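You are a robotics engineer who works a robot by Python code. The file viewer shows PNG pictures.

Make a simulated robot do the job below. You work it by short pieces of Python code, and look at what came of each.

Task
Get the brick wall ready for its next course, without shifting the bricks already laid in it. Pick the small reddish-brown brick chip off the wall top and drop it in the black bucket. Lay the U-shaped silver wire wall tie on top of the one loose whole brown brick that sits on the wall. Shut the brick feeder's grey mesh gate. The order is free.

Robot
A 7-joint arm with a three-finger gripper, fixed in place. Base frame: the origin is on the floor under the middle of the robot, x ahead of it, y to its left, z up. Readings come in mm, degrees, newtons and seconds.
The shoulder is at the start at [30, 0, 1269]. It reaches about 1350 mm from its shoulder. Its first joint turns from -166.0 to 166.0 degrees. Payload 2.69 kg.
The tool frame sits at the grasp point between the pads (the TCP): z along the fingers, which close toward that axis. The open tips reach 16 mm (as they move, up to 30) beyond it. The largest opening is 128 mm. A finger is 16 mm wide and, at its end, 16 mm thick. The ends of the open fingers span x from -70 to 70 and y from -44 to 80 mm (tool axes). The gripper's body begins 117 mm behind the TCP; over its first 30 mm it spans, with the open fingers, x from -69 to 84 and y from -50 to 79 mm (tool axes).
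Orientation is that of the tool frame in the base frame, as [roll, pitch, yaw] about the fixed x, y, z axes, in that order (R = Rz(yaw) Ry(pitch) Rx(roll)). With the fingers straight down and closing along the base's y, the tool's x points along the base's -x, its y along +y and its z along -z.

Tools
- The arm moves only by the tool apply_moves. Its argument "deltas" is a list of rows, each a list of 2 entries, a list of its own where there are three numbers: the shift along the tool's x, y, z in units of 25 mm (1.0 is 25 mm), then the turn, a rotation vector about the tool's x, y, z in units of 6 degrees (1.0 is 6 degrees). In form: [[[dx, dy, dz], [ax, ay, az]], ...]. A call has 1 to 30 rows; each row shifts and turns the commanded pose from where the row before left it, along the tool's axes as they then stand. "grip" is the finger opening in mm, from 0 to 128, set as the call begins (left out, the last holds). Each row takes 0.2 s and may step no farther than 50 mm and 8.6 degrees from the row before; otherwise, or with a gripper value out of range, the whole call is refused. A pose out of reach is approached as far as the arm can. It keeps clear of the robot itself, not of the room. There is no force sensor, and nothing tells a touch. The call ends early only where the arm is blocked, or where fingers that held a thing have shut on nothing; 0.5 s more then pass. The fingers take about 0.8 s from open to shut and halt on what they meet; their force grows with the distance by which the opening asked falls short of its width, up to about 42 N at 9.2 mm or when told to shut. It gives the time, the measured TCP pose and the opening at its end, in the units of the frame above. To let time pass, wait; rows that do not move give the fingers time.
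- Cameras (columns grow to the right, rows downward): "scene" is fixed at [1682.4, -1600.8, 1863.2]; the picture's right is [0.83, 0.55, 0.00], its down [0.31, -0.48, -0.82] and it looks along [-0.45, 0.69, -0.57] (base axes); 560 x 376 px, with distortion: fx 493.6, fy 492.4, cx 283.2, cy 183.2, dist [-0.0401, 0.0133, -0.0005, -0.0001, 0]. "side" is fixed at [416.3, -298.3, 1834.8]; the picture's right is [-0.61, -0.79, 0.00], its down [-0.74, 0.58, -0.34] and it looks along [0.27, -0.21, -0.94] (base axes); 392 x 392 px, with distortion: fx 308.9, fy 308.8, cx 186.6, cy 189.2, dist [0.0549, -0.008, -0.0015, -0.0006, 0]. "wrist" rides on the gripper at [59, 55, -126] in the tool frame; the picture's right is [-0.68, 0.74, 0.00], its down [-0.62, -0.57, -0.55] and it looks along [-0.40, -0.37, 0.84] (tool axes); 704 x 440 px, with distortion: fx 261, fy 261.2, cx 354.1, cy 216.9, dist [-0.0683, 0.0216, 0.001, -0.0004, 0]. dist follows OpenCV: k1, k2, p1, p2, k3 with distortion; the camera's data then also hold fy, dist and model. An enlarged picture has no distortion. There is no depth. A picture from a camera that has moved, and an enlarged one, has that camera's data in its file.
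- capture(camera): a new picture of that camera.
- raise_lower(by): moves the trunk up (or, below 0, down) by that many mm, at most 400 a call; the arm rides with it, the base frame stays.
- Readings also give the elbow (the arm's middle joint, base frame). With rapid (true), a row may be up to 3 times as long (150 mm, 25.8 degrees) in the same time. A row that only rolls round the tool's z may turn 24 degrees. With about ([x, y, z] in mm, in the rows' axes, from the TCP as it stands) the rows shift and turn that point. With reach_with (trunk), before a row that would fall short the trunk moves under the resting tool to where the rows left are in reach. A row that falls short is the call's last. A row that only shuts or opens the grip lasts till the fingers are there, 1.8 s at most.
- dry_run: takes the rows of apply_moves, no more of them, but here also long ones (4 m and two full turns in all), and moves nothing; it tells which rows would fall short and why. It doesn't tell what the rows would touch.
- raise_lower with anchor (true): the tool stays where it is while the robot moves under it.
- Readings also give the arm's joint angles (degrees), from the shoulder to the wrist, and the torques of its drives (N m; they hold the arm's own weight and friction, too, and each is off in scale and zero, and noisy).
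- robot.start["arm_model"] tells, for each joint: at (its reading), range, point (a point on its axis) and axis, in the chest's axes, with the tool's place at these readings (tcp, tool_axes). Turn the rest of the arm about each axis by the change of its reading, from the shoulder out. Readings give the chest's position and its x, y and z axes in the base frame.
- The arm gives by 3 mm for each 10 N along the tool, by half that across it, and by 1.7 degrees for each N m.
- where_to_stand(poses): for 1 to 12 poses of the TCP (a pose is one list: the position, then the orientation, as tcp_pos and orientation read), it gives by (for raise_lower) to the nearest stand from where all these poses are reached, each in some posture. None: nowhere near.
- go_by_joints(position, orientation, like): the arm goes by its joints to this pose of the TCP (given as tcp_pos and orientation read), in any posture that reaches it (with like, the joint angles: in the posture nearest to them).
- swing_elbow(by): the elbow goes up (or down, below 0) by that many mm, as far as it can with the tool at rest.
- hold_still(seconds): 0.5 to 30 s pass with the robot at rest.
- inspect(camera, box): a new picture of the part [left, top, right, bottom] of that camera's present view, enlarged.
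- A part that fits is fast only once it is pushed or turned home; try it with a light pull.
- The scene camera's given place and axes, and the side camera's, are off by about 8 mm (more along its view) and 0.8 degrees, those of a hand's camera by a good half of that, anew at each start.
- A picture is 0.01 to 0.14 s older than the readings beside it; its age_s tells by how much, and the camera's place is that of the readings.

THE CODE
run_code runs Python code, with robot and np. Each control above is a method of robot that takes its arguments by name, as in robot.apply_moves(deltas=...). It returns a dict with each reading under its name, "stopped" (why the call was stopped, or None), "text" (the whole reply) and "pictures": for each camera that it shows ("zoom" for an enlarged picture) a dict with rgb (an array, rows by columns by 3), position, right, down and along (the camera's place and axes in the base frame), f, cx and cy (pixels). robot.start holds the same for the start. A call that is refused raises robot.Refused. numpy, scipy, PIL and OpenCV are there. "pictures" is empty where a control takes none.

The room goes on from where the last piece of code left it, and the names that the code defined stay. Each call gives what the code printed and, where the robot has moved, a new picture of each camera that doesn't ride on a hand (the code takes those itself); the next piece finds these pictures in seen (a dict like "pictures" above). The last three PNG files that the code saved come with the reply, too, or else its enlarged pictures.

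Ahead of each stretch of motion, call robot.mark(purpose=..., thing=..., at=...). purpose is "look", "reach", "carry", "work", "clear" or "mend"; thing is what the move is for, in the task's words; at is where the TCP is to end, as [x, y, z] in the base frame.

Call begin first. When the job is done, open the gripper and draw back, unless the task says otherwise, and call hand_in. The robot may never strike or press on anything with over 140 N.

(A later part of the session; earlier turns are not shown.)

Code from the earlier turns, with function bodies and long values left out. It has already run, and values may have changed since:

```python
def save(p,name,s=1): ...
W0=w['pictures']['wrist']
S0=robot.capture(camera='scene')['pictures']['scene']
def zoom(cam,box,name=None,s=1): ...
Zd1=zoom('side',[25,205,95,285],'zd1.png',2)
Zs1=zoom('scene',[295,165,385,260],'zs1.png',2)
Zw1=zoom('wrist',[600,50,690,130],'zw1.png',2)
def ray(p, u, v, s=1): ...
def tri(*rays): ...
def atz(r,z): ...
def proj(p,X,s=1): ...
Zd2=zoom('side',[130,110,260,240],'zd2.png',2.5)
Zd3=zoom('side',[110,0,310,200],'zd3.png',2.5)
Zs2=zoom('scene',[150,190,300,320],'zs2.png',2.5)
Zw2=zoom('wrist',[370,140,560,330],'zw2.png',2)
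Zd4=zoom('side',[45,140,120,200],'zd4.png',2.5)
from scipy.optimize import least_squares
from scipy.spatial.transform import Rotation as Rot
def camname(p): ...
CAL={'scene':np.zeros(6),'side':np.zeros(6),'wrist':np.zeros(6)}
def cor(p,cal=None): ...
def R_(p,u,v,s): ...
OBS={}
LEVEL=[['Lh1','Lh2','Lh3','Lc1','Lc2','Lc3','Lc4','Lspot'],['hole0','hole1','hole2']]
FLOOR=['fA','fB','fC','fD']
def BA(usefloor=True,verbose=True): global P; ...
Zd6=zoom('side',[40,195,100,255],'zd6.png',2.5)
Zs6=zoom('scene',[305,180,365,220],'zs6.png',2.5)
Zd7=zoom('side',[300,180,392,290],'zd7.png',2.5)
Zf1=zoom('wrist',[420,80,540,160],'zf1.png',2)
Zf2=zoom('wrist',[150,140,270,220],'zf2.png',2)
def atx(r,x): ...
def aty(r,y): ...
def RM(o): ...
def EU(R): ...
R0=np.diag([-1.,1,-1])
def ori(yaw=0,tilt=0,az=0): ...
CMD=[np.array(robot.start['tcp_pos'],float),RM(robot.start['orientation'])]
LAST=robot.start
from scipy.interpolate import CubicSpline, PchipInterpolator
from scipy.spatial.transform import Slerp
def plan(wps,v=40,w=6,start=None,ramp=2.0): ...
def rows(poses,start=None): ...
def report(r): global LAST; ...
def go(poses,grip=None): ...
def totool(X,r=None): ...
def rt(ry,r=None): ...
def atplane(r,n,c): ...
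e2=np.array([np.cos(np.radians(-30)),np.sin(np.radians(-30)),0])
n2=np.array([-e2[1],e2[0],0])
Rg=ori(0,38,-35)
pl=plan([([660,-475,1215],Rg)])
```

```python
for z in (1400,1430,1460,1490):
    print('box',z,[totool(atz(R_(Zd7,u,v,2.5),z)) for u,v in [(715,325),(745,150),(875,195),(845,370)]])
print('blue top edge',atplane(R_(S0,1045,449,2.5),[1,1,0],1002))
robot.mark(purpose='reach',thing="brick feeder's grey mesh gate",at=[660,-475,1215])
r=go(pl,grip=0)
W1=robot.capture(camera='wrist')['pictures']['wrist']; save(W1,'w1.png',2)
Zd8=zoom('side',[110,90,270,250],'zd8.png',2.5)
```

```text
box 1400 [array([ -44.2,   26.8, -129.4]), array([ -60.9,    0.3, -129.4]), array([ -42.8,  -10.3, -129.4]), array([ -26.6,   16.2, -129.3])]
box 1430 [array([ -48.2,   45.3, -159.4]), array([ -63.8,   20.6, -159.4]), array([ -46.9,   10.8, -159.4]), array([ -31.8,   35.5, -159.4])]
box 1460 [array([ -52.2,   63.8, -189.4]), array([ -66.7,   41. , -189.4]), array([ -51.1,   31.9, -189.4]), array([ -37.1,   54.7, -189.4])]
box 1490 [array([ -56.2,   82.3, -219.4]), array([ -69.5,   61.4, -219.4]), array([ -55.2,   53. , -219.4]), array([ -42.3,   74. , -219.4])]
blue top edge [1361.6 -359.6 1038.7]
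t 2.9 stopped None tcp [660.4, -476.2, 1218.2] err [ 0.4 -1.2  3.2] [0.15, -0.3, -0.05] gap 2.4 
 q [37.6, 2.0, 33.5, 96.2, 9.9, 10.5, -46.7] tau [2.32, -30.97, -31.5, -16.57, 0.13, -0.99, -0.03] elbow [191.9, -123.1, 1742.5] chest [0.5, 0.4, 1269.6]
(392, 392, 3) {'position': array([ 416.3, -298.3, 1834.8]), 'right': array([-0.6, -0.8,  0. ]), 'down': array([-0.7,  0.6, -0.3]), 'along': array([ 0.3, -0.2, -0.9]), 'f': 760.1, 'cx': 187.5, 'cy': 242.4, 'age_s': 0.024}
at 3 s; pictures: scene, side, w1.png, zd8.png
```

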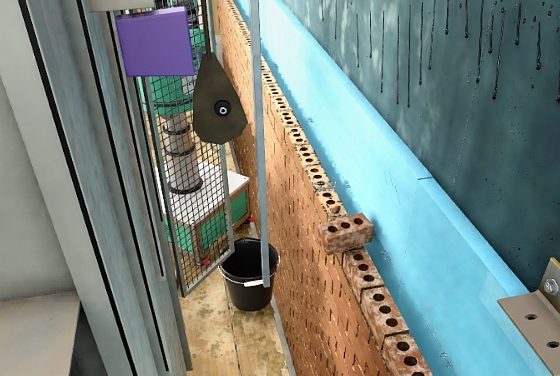

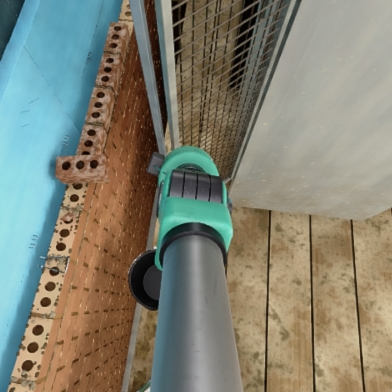

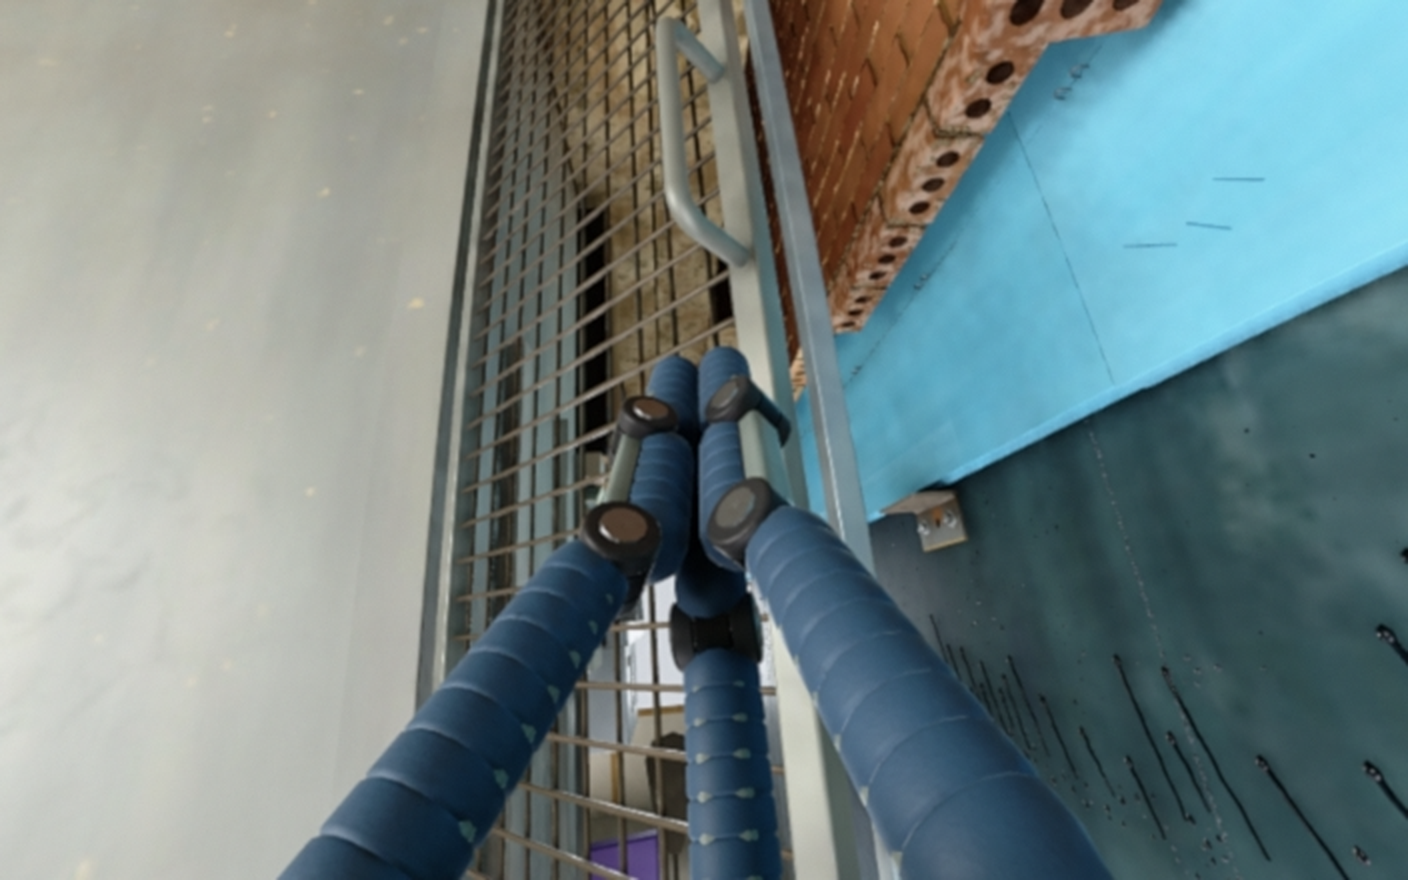

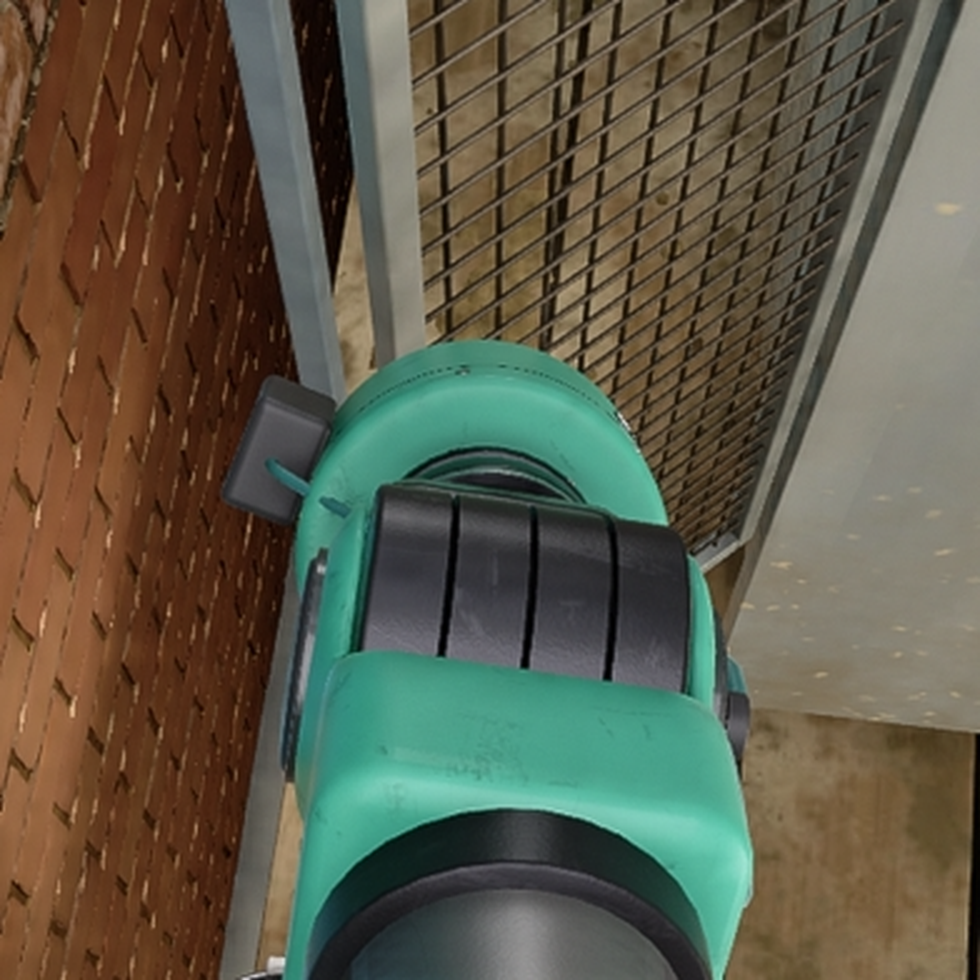

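```python
def zoom(cam,box,name=None,s=1):
    p=robot.inspect(camera=cam,box=box)['pictures']['zoom']
    if name: save(p,name,s)
    return p
L1=LAST
Zw5=zoom('wrist',[290,0,450,150],'zw5.png',2)
Zw6=zoom('wrist',[460,0,660,135],'zw6.png',2)
Zf4=zoom('wrist',[280,165,420,290],'zf4.png',2)
```

```text
at 3 s; pictures: zw5.png, zw6.png, zf4.png
```

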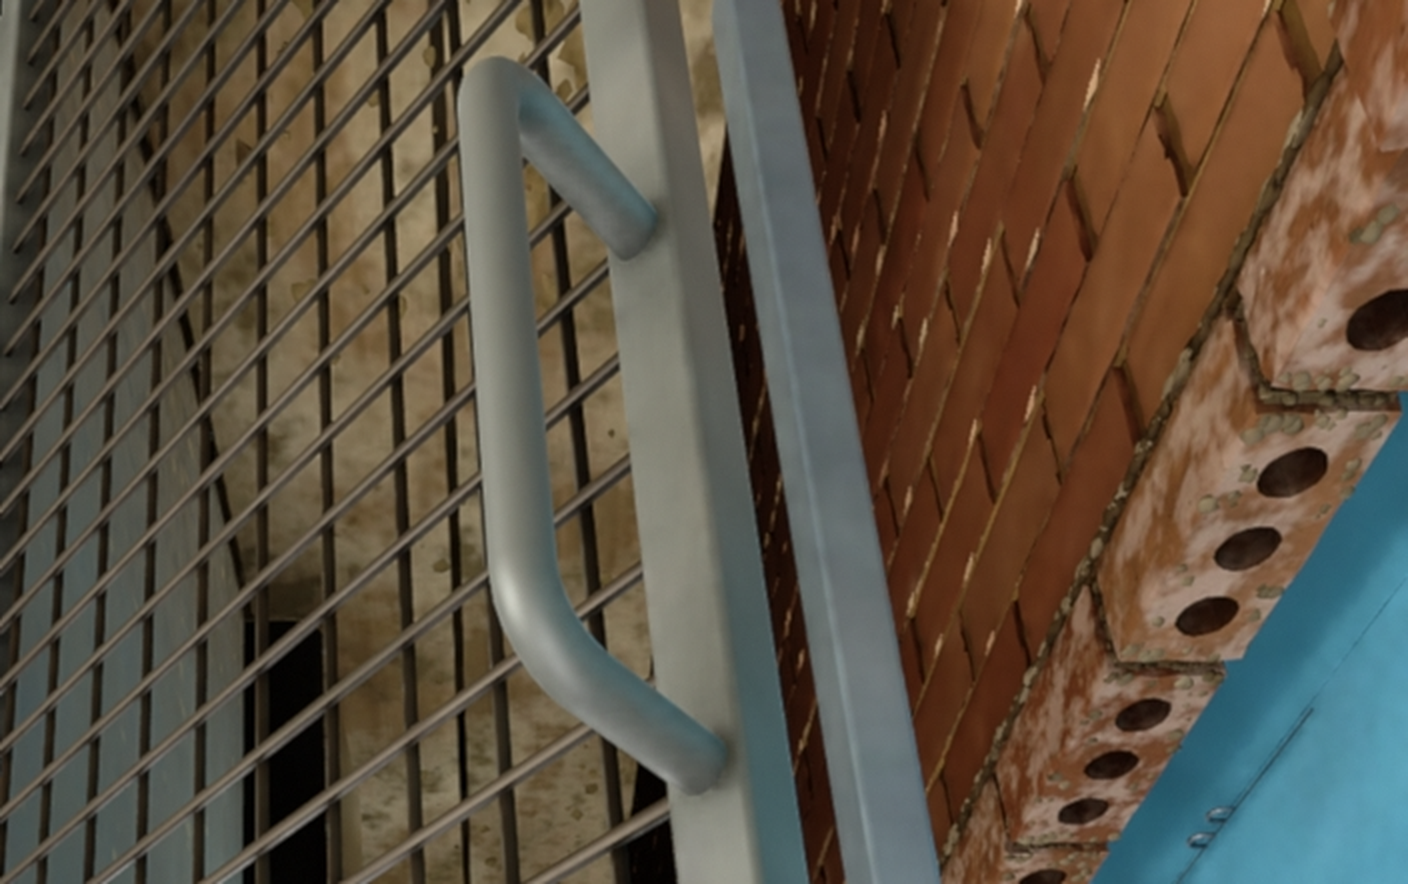

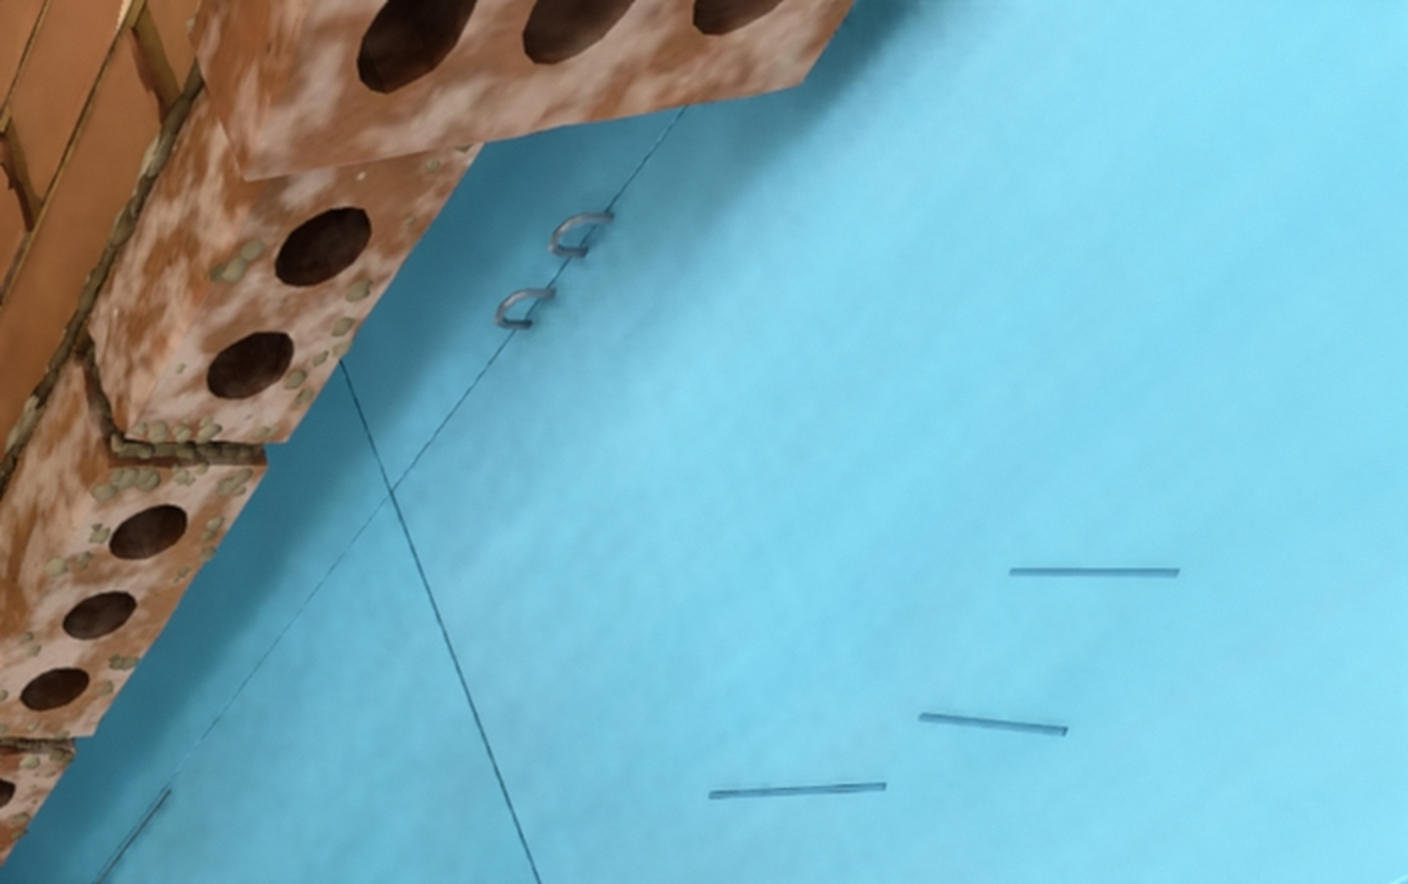

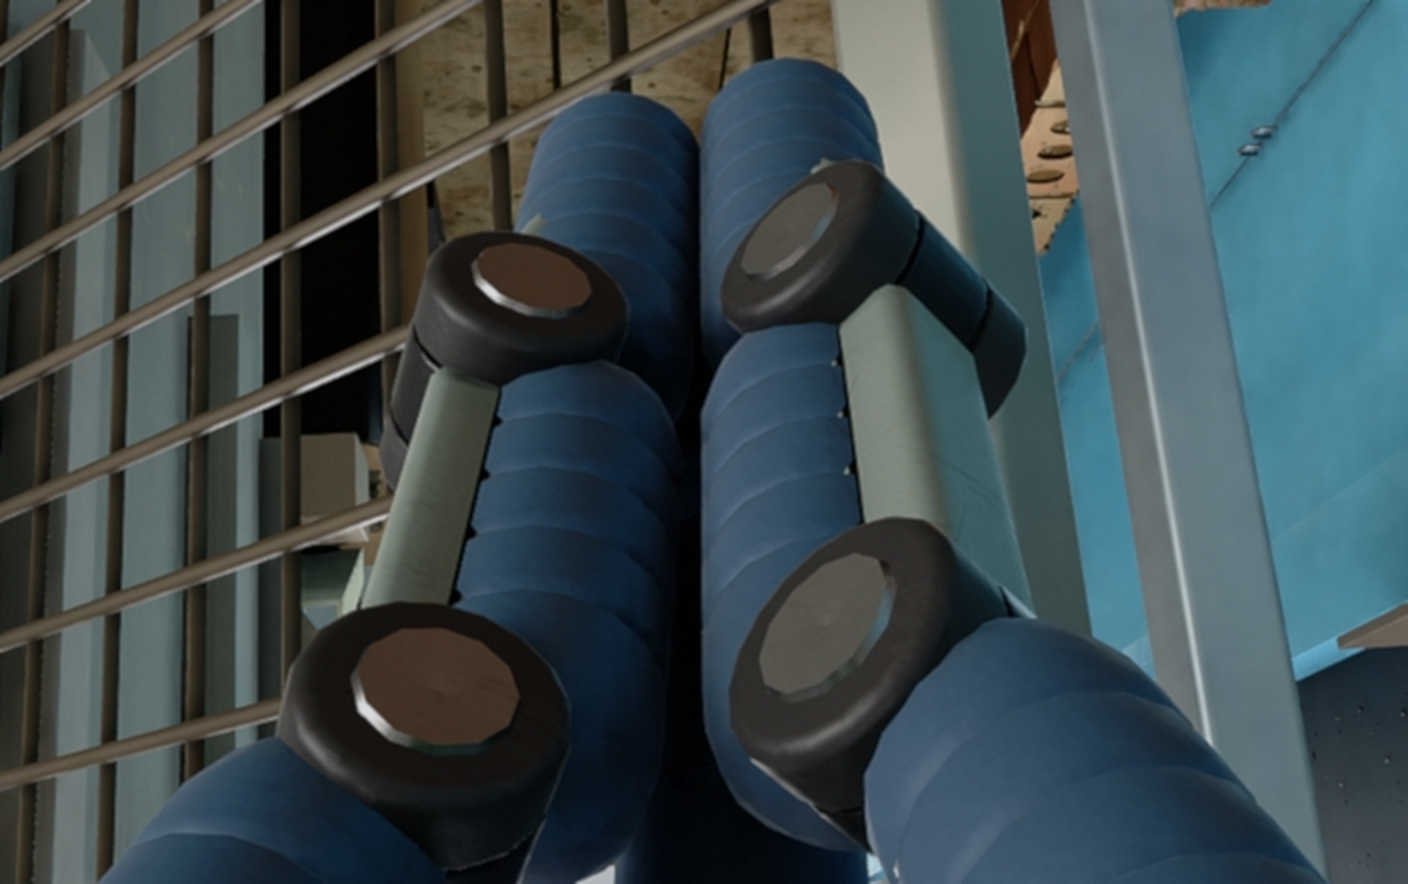

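```python
OBS['hlow']=[(Zd2,372,487,2.5),(Zw5,637,233,2)]
OBS['hup']=[(Zd2,361,347,2.5),(Zw5,699,759,2)]
OBS['Lc1'].append((Zw6,803,85,2)); OBS['Lc2'].append((Zw6,247,181,2))
OBS['bh']=[(Zd4,568,140,2.5),(Zw6,323,247,2)]
OBS['bspot']=[(Zd4,554,219,2.5),(Zw6,361,176,2)]
OBS['eye3']=[(Zd4,227,159,2.5),(Zs1,922,679,2),(Zw6,611,217,2)]
OBS['eye1']=[(Zd1,130,297,2),(Zs1,643,172,2),(Zw1,915,808,2)]
OBS['eye2']=[(Zd1,96,413,2),(Zs1,616,127,2),(Zw1,1047,621,2)]
OBS['sc1a']=[(Zs1,911,46,2),(Zw6,1179,572,2)];OBS['sc1b']=[(Zs1,931,156,2),(Zw6,1011,572,2)]
OBS['sc2a']=[(Zs1,954,53,2),(Zw6,1067,731,2)];OBS['sc2b']=[(Zs1,973,164,2),(Zw6,921,717,2)]
OBS['sc3a']=[(Zs1,995,160,2),(Zw6,886,786,2)];OBS['sc3b']=[(Zs1,1034,318,2),(Zw6,710,795,2)]
# finger caps: (picture,u,v,s,reading,finger azimuth,side,joint)
FO=[(Zf1,793,358,2,robot.start,90,-1,0),(Zf2,403,432,2,robot.start,-30,1,0),(W0,1140,291,2,robot.start,90,-1,1),(W0,200,472,2,robot.start,-30,1,1),
    (Zd7,538,195,2.5,robot.start,210,-1,0),(Zd7,640,121,2.5,robot.start,210,-1,1),
    (Zf4,787,228,2,L1,90,-1,0),(Zf4,535,276,2,L1,-30,1,0),(Zf4,824,620,2,L1,90,-1,1),(Zf4,438,686,2,L1,-30,1,1)]
FM=np.array([10.,17.,-105.,95.,25.,43.]) # c,a,z0,L,r0,d
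def capz(g,m=None):
    m=FM if m is None else m
    return m[2]+np.sqrt(m[3]**2-(g/2-m[4])**2)
def cap(f,m):
    r=f[4];g=r['finger_gap'];a=np.radians(f[5]);e=np.array([np.cos(a),np.sin(a),0]);n=np.array([-e[1],e[0],0])
    t=e*(g/2+m[1])+n*f[6]*m[0]+np.array([0,0,capz(g,m)-f[7]*m[5]])
    return np.array(r['tcp_pos'])+RM(r['orientation'])@t
def BA(show=()):
    global P,FM,POSEERR
    names=list(OBS); cams=['scene','side','wrist']
    X0=np.concatenate([tri(*[R_(*o) for o in OBS[n]])[0] for n in names])
    pre=[];views=[]
    def vi(p):
        if camname(p)!='wrist': return 0
        k=tuple(np.round(p['position'],0))
        if k not in views: views.append(k)
        return views.index(k)+1
    for i,n in enumerate(names):
        for (p,u,v,s) in OBS[n]:
            R=np.stack([p['right'],p['down'],p['along']],1).astype(float)
            o,d=ray(p,u,v,s); pre.append((i,cams.index(camname(p)),o,R,R.T@d,vi(p)))
    for j,f in enumerate(FO):
        p=f[0];R=np.stack([p['right'],p['down'],p['along']],1).astype(float)
        o,d=ray(*f[:4]); pre.append((len(names)+j,cams.index(camname(p)),o,R,R.T@d,0))
    I,C,O,RR,Dc,V=[np.array([a[k] for a in pre]) for k in range(6)]
    nv=len(views); N=24+6*nv
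    def res(x,raw=False):
        c=x[:18].reshape(3,6);m=x[18:24];pe=np.vstack([np.zeros(6),x[24:N].reshape(-1,6)]);X=x[N:].reshape(-1,3)
        XX=np.vstack([X,[cap(f,m) for f in FO]])
        cc=c[C]+pe[V]
        Rc=Rot.from_rotvec(np.radians(cc[:,3:])).as_matrix()
        o=O+np.einsum('nij,nj->ni',RR,cc[:,:3]); d=np.einsum('nij,njk,nk->ni',RR,Rc,Dc)
        v=XX[I]-o; L=np.linalg.norm(v,axis=1); e=np.cross(v,d)
        if raw: return np.linalg.norm(e,axis=1)
        sig=np.sqrt((0.0004*L)**2+0.25**2)
        r=[(e/sig[:,None]).ravel(),(pe[1:]/np.array([.3,.3,.3,.05,.05,.05])).ravel()]
        for j,(sp,sr) in enumerate([(6,.55),(6,.55),(3.5,.33)]):
            r+= [c[j,:3]/np.array([sp,sp,sp*1.5]),c[j,3:]/sr]
        for g in LEVEL:
            z=np.array([X[names.index(n),2] for n in g]); r.append((z-z.mean())/1.0)
        z=np.array([X[names.index(n),2] for n in FLOOR]); r.append((z-1)/4)
        r.append((m-[10,17,-105,95,25,43])/[3,5,30,30,20,10]); r.append([(m[2]+m[3]-capz(128,m)-14)/0.7])
        return np.concatenate(r)
    x0=np.concatenate([np.concatenate([CAL[c] for c in cams]),FM,np.zeros(6*nv),X0])
    s=least_squares(res,x0,loss='soft_l1',f_scale=2)
    for j,c in enumerate(cams): CAL[c]=s.x[6*j:6*j+6]
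    FM=s.x[18:24]; P=dict(zip(names,s.x[N:].reshape(-1,3))); e=res(s.x,True); POSEERR=dict(zip(views,s.x[24:N].reshape(-1,6)))
    cov=np.linalg.pinv(s.jac.T@s.jac); sd=np.sqrt(np.diag(cov))
    print('cost',round(s.cost,1),{k:np.round(v,2).tolist() for k,v in CAL.items()},'sd wrist',np.round(sd[12:18],2).tolist(),'FM',FM,'cap res',e[I>=len(names)])
    sd=sd[N:].reshape(-1,3)
    for i,n in enumerate(names):
        if n in show or e[I==i].max()>1.5: print(n,P[n],'sd',sd[i],'res',e[I==i])
BA(['hlow','hup','gfree','hole1','Lh2','fA'])
tip=lambda g:16+capz(g)-capz(128)
print([(g,round(tip(g),1)) for g in (2.4,20,40,60,70,80,90,100,128)])
for nm,r in [('hinge d',R_(Zd2,773,515,2.5)),('hinge w',R_(Zw2,343,306,2)),('hinge s1',R_(Zs2,390,765,2.5)),('hinge s2',R_(Zs2,410,777,2.5)),('hinge s3',R_(Zs2,432,757,2.5)),('free s',R_(Zs2,769,437,2.5)),
   ('post d1',R_(Zd2,247,457,2.5)),('post d2',R_(Zd2,279,461,2.5)),('post w1',R_(Zw2,676,340,2)),('post w2',R_(Zw2,686,317,2)),('post w3',R_(Zw2,712,317,2)),('post s1',R_(Zs2,980,698,2.5)),('post s2',R_(Zs2,1023,693,2.5))]:
    print(nm,atz(r,P['gfree'][2]))
```

```text
code14:19: RuntimeWarning: invalid value encountered in sqrt
  return m[2]+np.sqrt(m[3]**2-(g/2-m[4])**2)
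cost 37.1 {'scene': [1.07, 4.04, -4.56, 0.5, 0.53, 1.24], 'side': [-4.76, -4.29, 5.03, 0.02, -0.31, 0.21], 'wrist': [0.66, 1.65, 4.07, 0.45, 0.15, -0.27]} sd wrist [0.33, 1.51, 1.94, 0.2, 0.14, 0.09] FM [  8.9  15.  -96.7  86.1  17.1  42.3] cap res [0.6 0.3 0.2 1.2 0.5 0.5 0.2 0.7 0.9 0.3]
hole1 [896.7 -29.8 603.1] sd [2.4 2.4 2.1] res [0.2 0.3 0.2]
fA [ 538.2 -415.1    1.2] sd [3.9 3.7 2.2] res [0.4 0.3 0.4]
Lh2 [1102.6 -274.7  690.4] sd [2.4 2.1 2. ] res [0.1 0.2]
gfree [ 715.3 -484.9  545.4] sd [2.4 2.2 3. ] res [0.3 0.2]
hlow [ 712.3 -489.8 1006.2] sd [2.3 1.8 4.7] res [0.1 0. ]
hup [ 715.3 -491.8 1119.9] sd [1.4 1.1 2. ] res [0.2 0.1]
[(2.4, np.float64(28.4)), (20, np.float64(29.6)), (40, np.float64(29.8)), (60, np.float64(28.9)), (70, np.float64(28.0)), (80, np.float64(26.8)), (90, np.float64(25.2)), (100, np.float64(23.3)), (128, np.float64(16.0))]
hinge d [ 712.2 -773.2  545.4]
hinge w [ 714.8 -771.9  545.4]
hinge s1 [ 713.1 -775.7  545.4]
hinge s2 [ 726.9 -776.5  545.4]
hinge s3 [ 727.4 -760.7  545.4]
free s [ 728.3 -484.   545.4]
post d1 [ 935.  -549.9  545.4]
post d2 [ 921.1 -563.4  545.4]
post w1 [ 934.6 -580.8  545.4]
post w2 [ 919.8 -562.9  545.4]
post w3 [ 934.6 -546.5  545.4]
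post s1 [ 937.4 -584.5  545.4]
post s2 [ 954.1 -570.3  545.4]
at 3 s; pictures: none, as the robot has not moved
```

```python
H=np.array([720.,-776,0])
ft=np.array([9.2*np.cos(np.radians(210)),9.2*np.sin(np.radians(210)),21.5])
def gatepose(th,s=280,n=15,z=1200):
    a=np.radians(th); c=H+s*np.array([np.cos(a),np.sin(a),0])+n*np.array([-np.sin(a),np.cos(a),0])+[0,0,z]
    return (c-Rg@ft,Rg)
wps=[gatepose(t) for t in np.linspace(91,46.0,10)]
pl=plan(wps,v=18,ramp=3); print(len(pl),wps[0][0],wps[-1][0])
robot.mark(purpose='work',thing="brick feeder's grey mesh gate",at=wps[-1][0].round().tolist())
r=go(pl)
W2=robot.capture(camera='wrist')['pictures']['wrist']; save(W2,'w2.png',2); L2=LAST
Zs7=zoom('scene',[150,190,300,320],'zs7.png',2.5)
Zw7=zoom('wrist',[290,60,450,220],'zw7.png',2)
```

```text
17 [ 682.9 -485.2 1211.3] [ 886.5 -553.1 1211.3]
t 6.7 stopped None tcp [887.2, -553.4, 1212.1] err [ 0.7 -0.3  0.8] [0.05, -0.11, 0.1] gap 2.4 
 q [32.5, 29.3, 23.1, 66.7, -3.6, 22.9, -29.6] tau [-0.1, -48.85, -36.4, -18.07, 0.1, -1.22, -0.17] elbow [350.4, -203.2, 1640.1] chest [0.7, 0.2, 1269.6]
at 7 s; pictures: scene, side, w2.png, zs7.png, zw7.png
```

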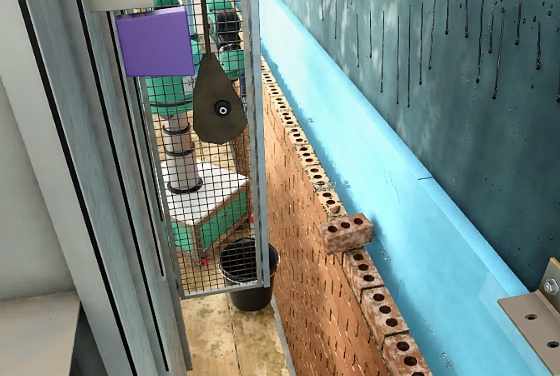

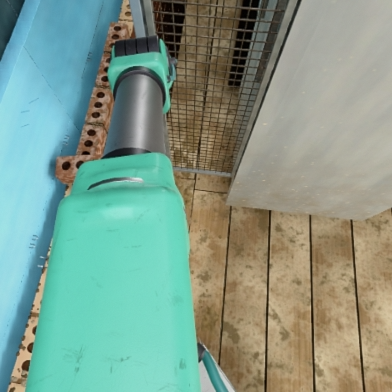

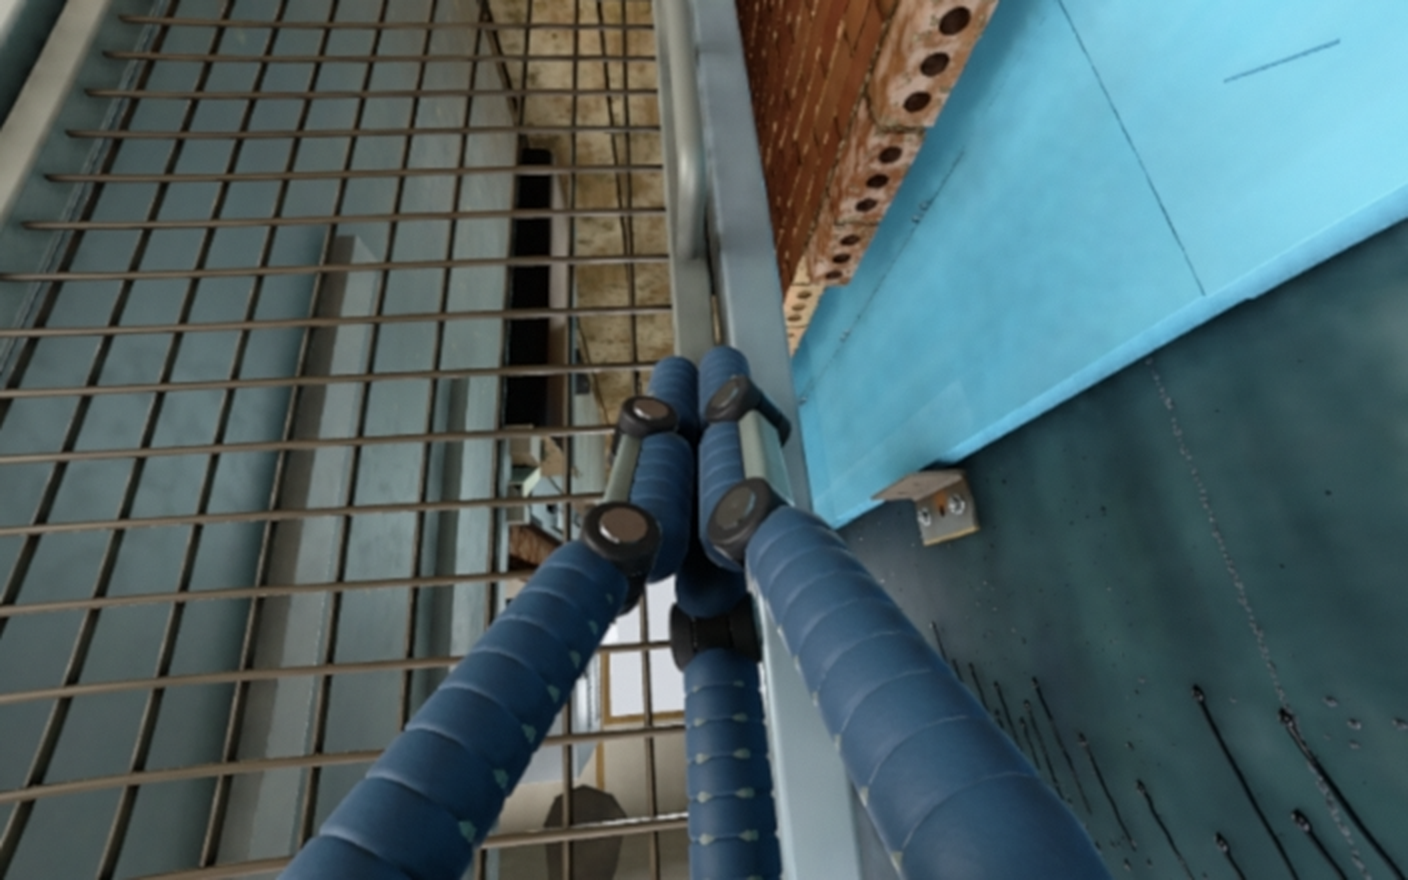

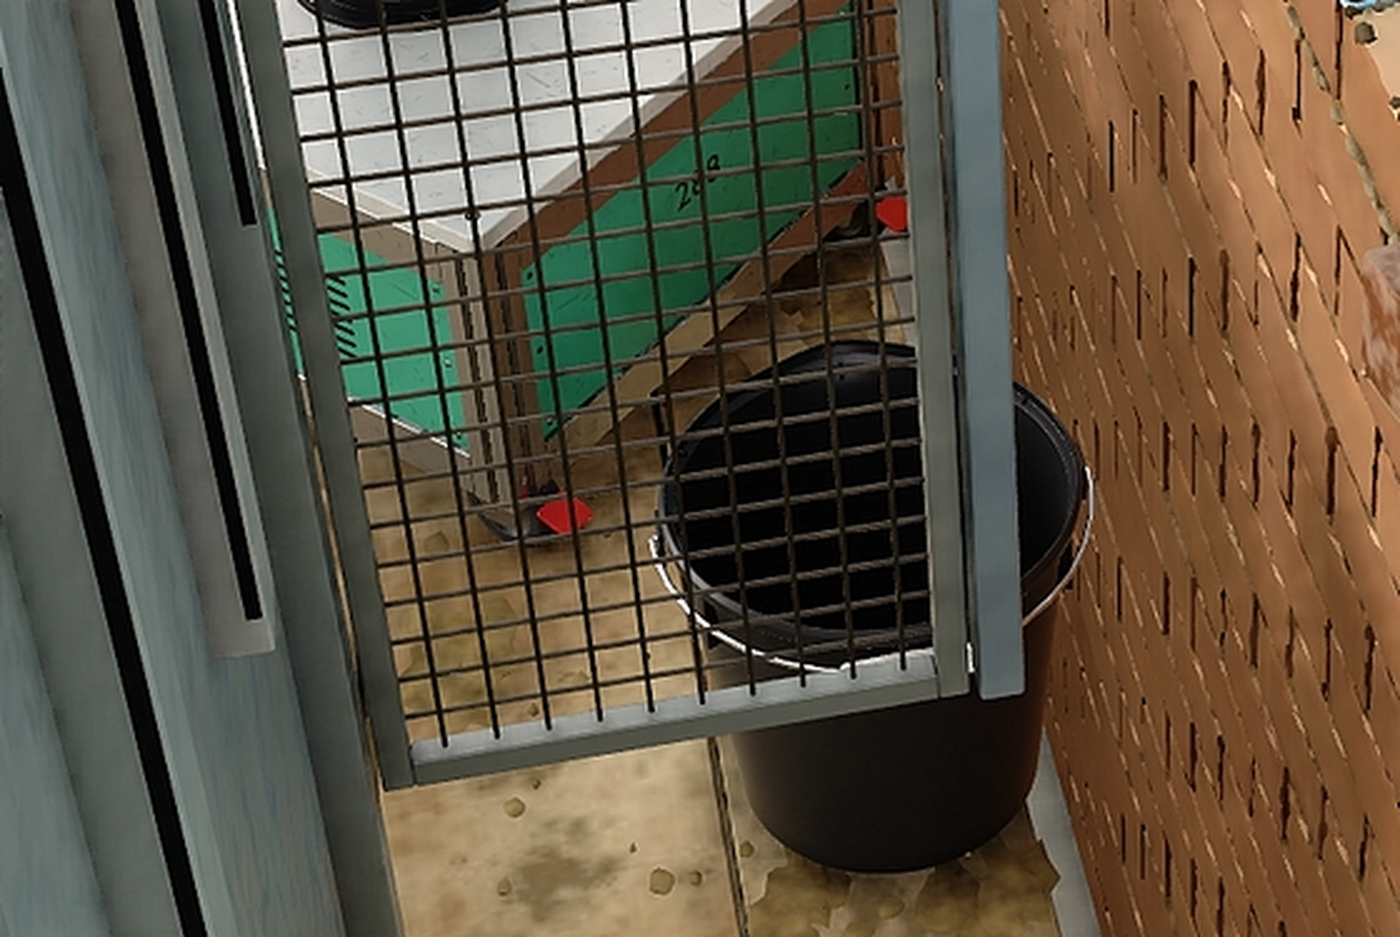

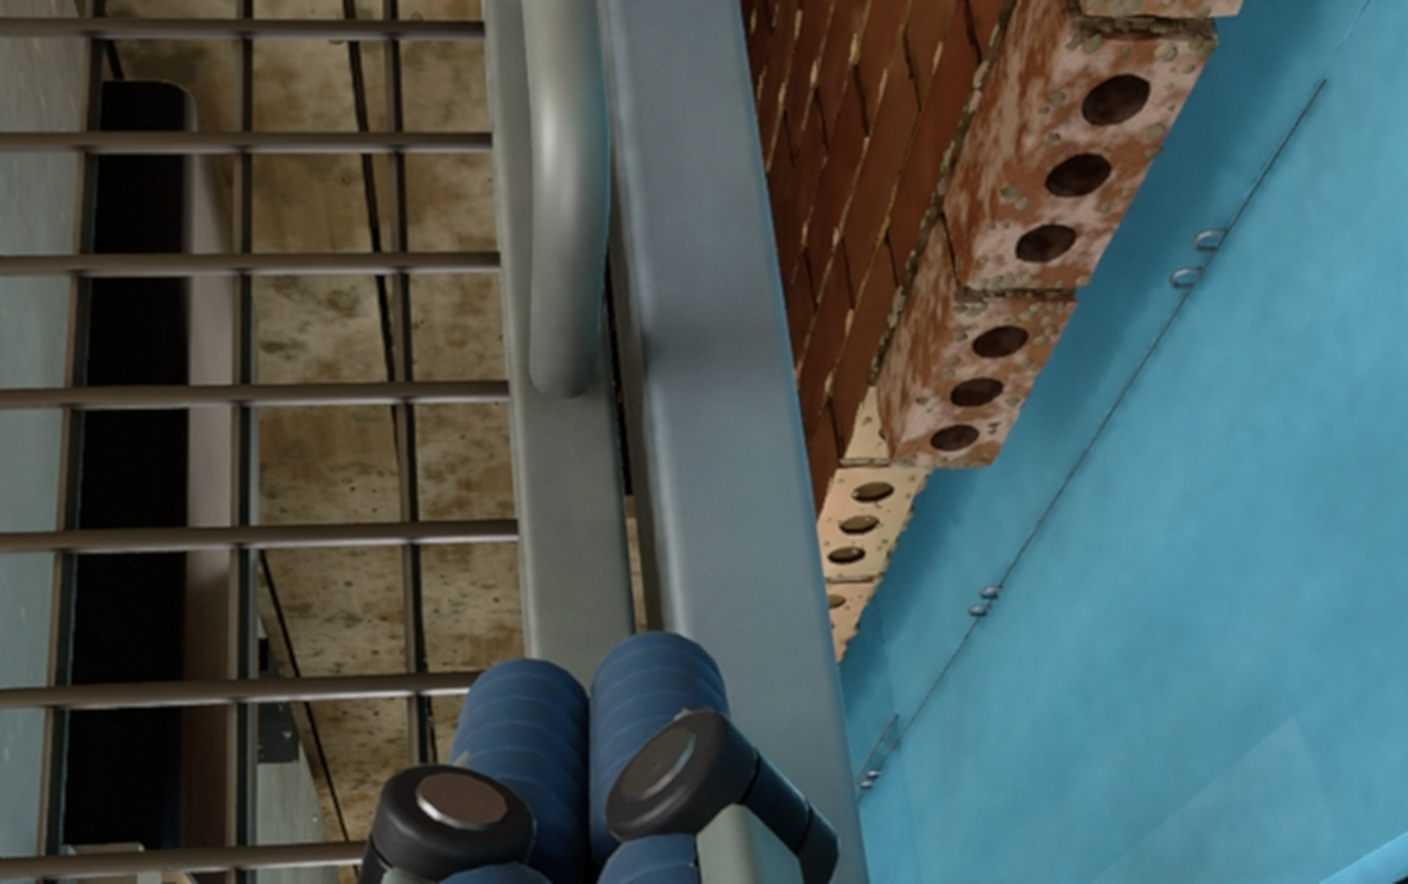

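```python
zb=P['gfree'][2]
a=atz(R_(Zs7,385,791,2.5),zb); b=atz(R_(Zs7,968,693,2.5),zb)
ang=lambda v:np.degrees(np.arctan2(v[1],v[0]))
print(a,b,ang(b-a),np.linalg.norm(b-a))
a0=atz(R_(Zs2,410,777,2.5),zb); b0=atz(R_(Zs2,769,437,2.5),zb); print(a0,b0,ang(b0-a0),np.linalg.norm(b0-a0))
print('wall',ang(P['bh']-P['hole0'])+90,ang(P['eye3']-P['eye2'])+90,P['bh'])
pz=P['panel'][2]
print('panel',ang(atz(R_(Zd2,720,713,2.5),pz)-atz(R_(Zd7,590,346,2.5),pz)), ang(atz(R_(W0,757,333,2),pz)-atz(R_(W0,490,322,2),pz)))
n=np.array([-1,1,0])/2**.5; t=np.array([1,1,0])/2**.5
for nm,x in [('gate back hinge',a),('gate back free',b),('post s1',atz(R_(Zs7,980,698,2.5),zb)),('post s2',atz(R_(Zs7,1023,693,2.5),zb)),('post front',np.array([920.5,-563,0]))]:
    print(nm,round(x@n,1),round(x@t,1))
print(tri(R_(Zd2,247,457,2.5),R_(Zw2,712,317,2)),tri(R_(Zd2,279,461,2.5),R_(Zw2,686,317,2)),tri(R_(Zs7,980,698,2.5),R_(Zw2,676,340,2)))
Zs8=zoom('scene',[220,255,310,315],'zs8.png',2)
```

```text
[ 722.6 -789.9  545.4] [ 930.3 -584.9  545.4] 44.613955573557426 291.8700024910432
[ 726.9 -776.5  545.4] [ 728.3 -484.   545.4] 89.73014733364118 292.44074514699514
wall 45.095149410613374 44.780629925679904 [1224.  -357.9  599.2]
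panel 44.991026958805264 44.92193227687939
gate back hinge -1069.5 -47.6
gate back free -1071.4 244.3
post s1 -1076.2 249.5
post s2 -1077.9 271.4
post front -1049.0 252.8
(array([ 932.8, -547.8,  549.1]), [1.5, 1.5]) (array([ 921.6, -563.4,  543.5]), [0.5, 0.5]) (array([ 936.1, -581.6,  542.7]), [0.8, 0.8])
at 7 s; pictures: zs8.png
```

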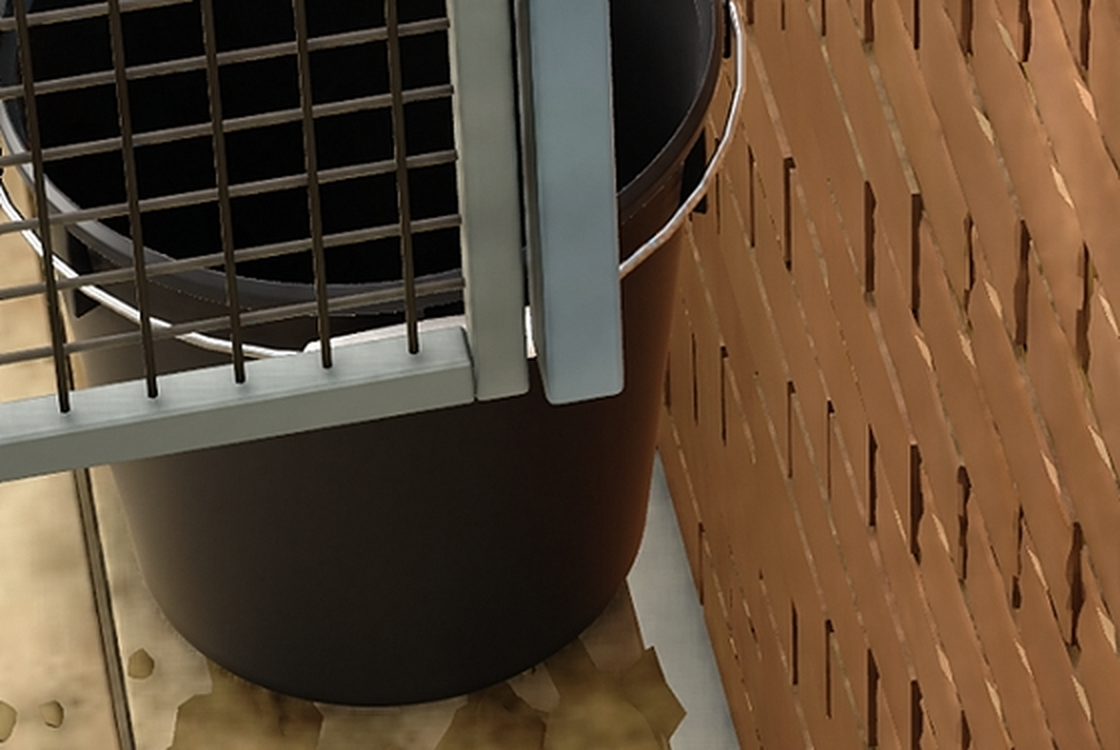

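```python
Rc=ori(48)
pl=plan([([865,-495,1200],ori(4,35,-35)),([945,-125,960],Rc)],v=42,w=6)
print(len(pl),robot.dry_run(deltas=rows(pl))['text'])
robot.mark(purpose='reach',thing="small reddish-brown brick chip",at=[945,-125,760])
r=go(pl,grip=76)
r=robot.raise_lower(by=-200); CMD[0]=CMD[0]+[0,0,-200]; report(r); L3=LAST
W3=robot.capture(camera='wrist')['pictures']['wrist']; save(W3,'w3.png',2)
def zat(X,hw,name,cam='wrist',s=2,pic=None):
    p=pic or robot.capture(camera=cam)['pictures'][cam]
    u,v=proj(cor(p),X)[0]; h,w=p['rgb'].shape[:2]; hh=hw*h/w
    u=min(max(u,hw),w-hw); v=min(max(v,hh),h-hh)
    return zoom(cam,[int(u-hw),int(v-hh),int(u+hw),int(v+hh)],name,s)
Zw8=zat([982,-115,612],65,'zw8.png')
Zw9=zat([1102,-275,690],125,'zw9.png')
```

```text
15 every row is in reach
t 10.2 stopped None tcp [946.5, -125.7, 963.1] err [ 1.5 -0.7  3.1] [-0.01, 0.14, 0.1] gap 75.9 
 q [7.7, 50.1, 19.3, 55.9, -0.1, 54.8, -55.8] tau [-0.04, -52.25, -36.04, -15.48, 0.04, 0.15, -0.03] elbow [511.1, -66.6, 1500.9] chest [0.3, 0.4, 1269.7]
t 13.8 stopped None tcp [947.0, -124.8, 763.9] err [2.  0.2 3.9] [0.14, 0.01, 0.0] gap 75.9 
 q [7.8, 49.7, 20.6, 55.2, 0.0, 54.5, -55.8] tau [-0.2, -53.06, -36.77, -16.37, 0.11, 0.05, -0.17] elbow [511.3, -68.3, 1300.3] chest [0.4, -0.5, 1072.7]
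at 14 s; pictures: scene, side, w3.png, zw8.png, zw9.png
```

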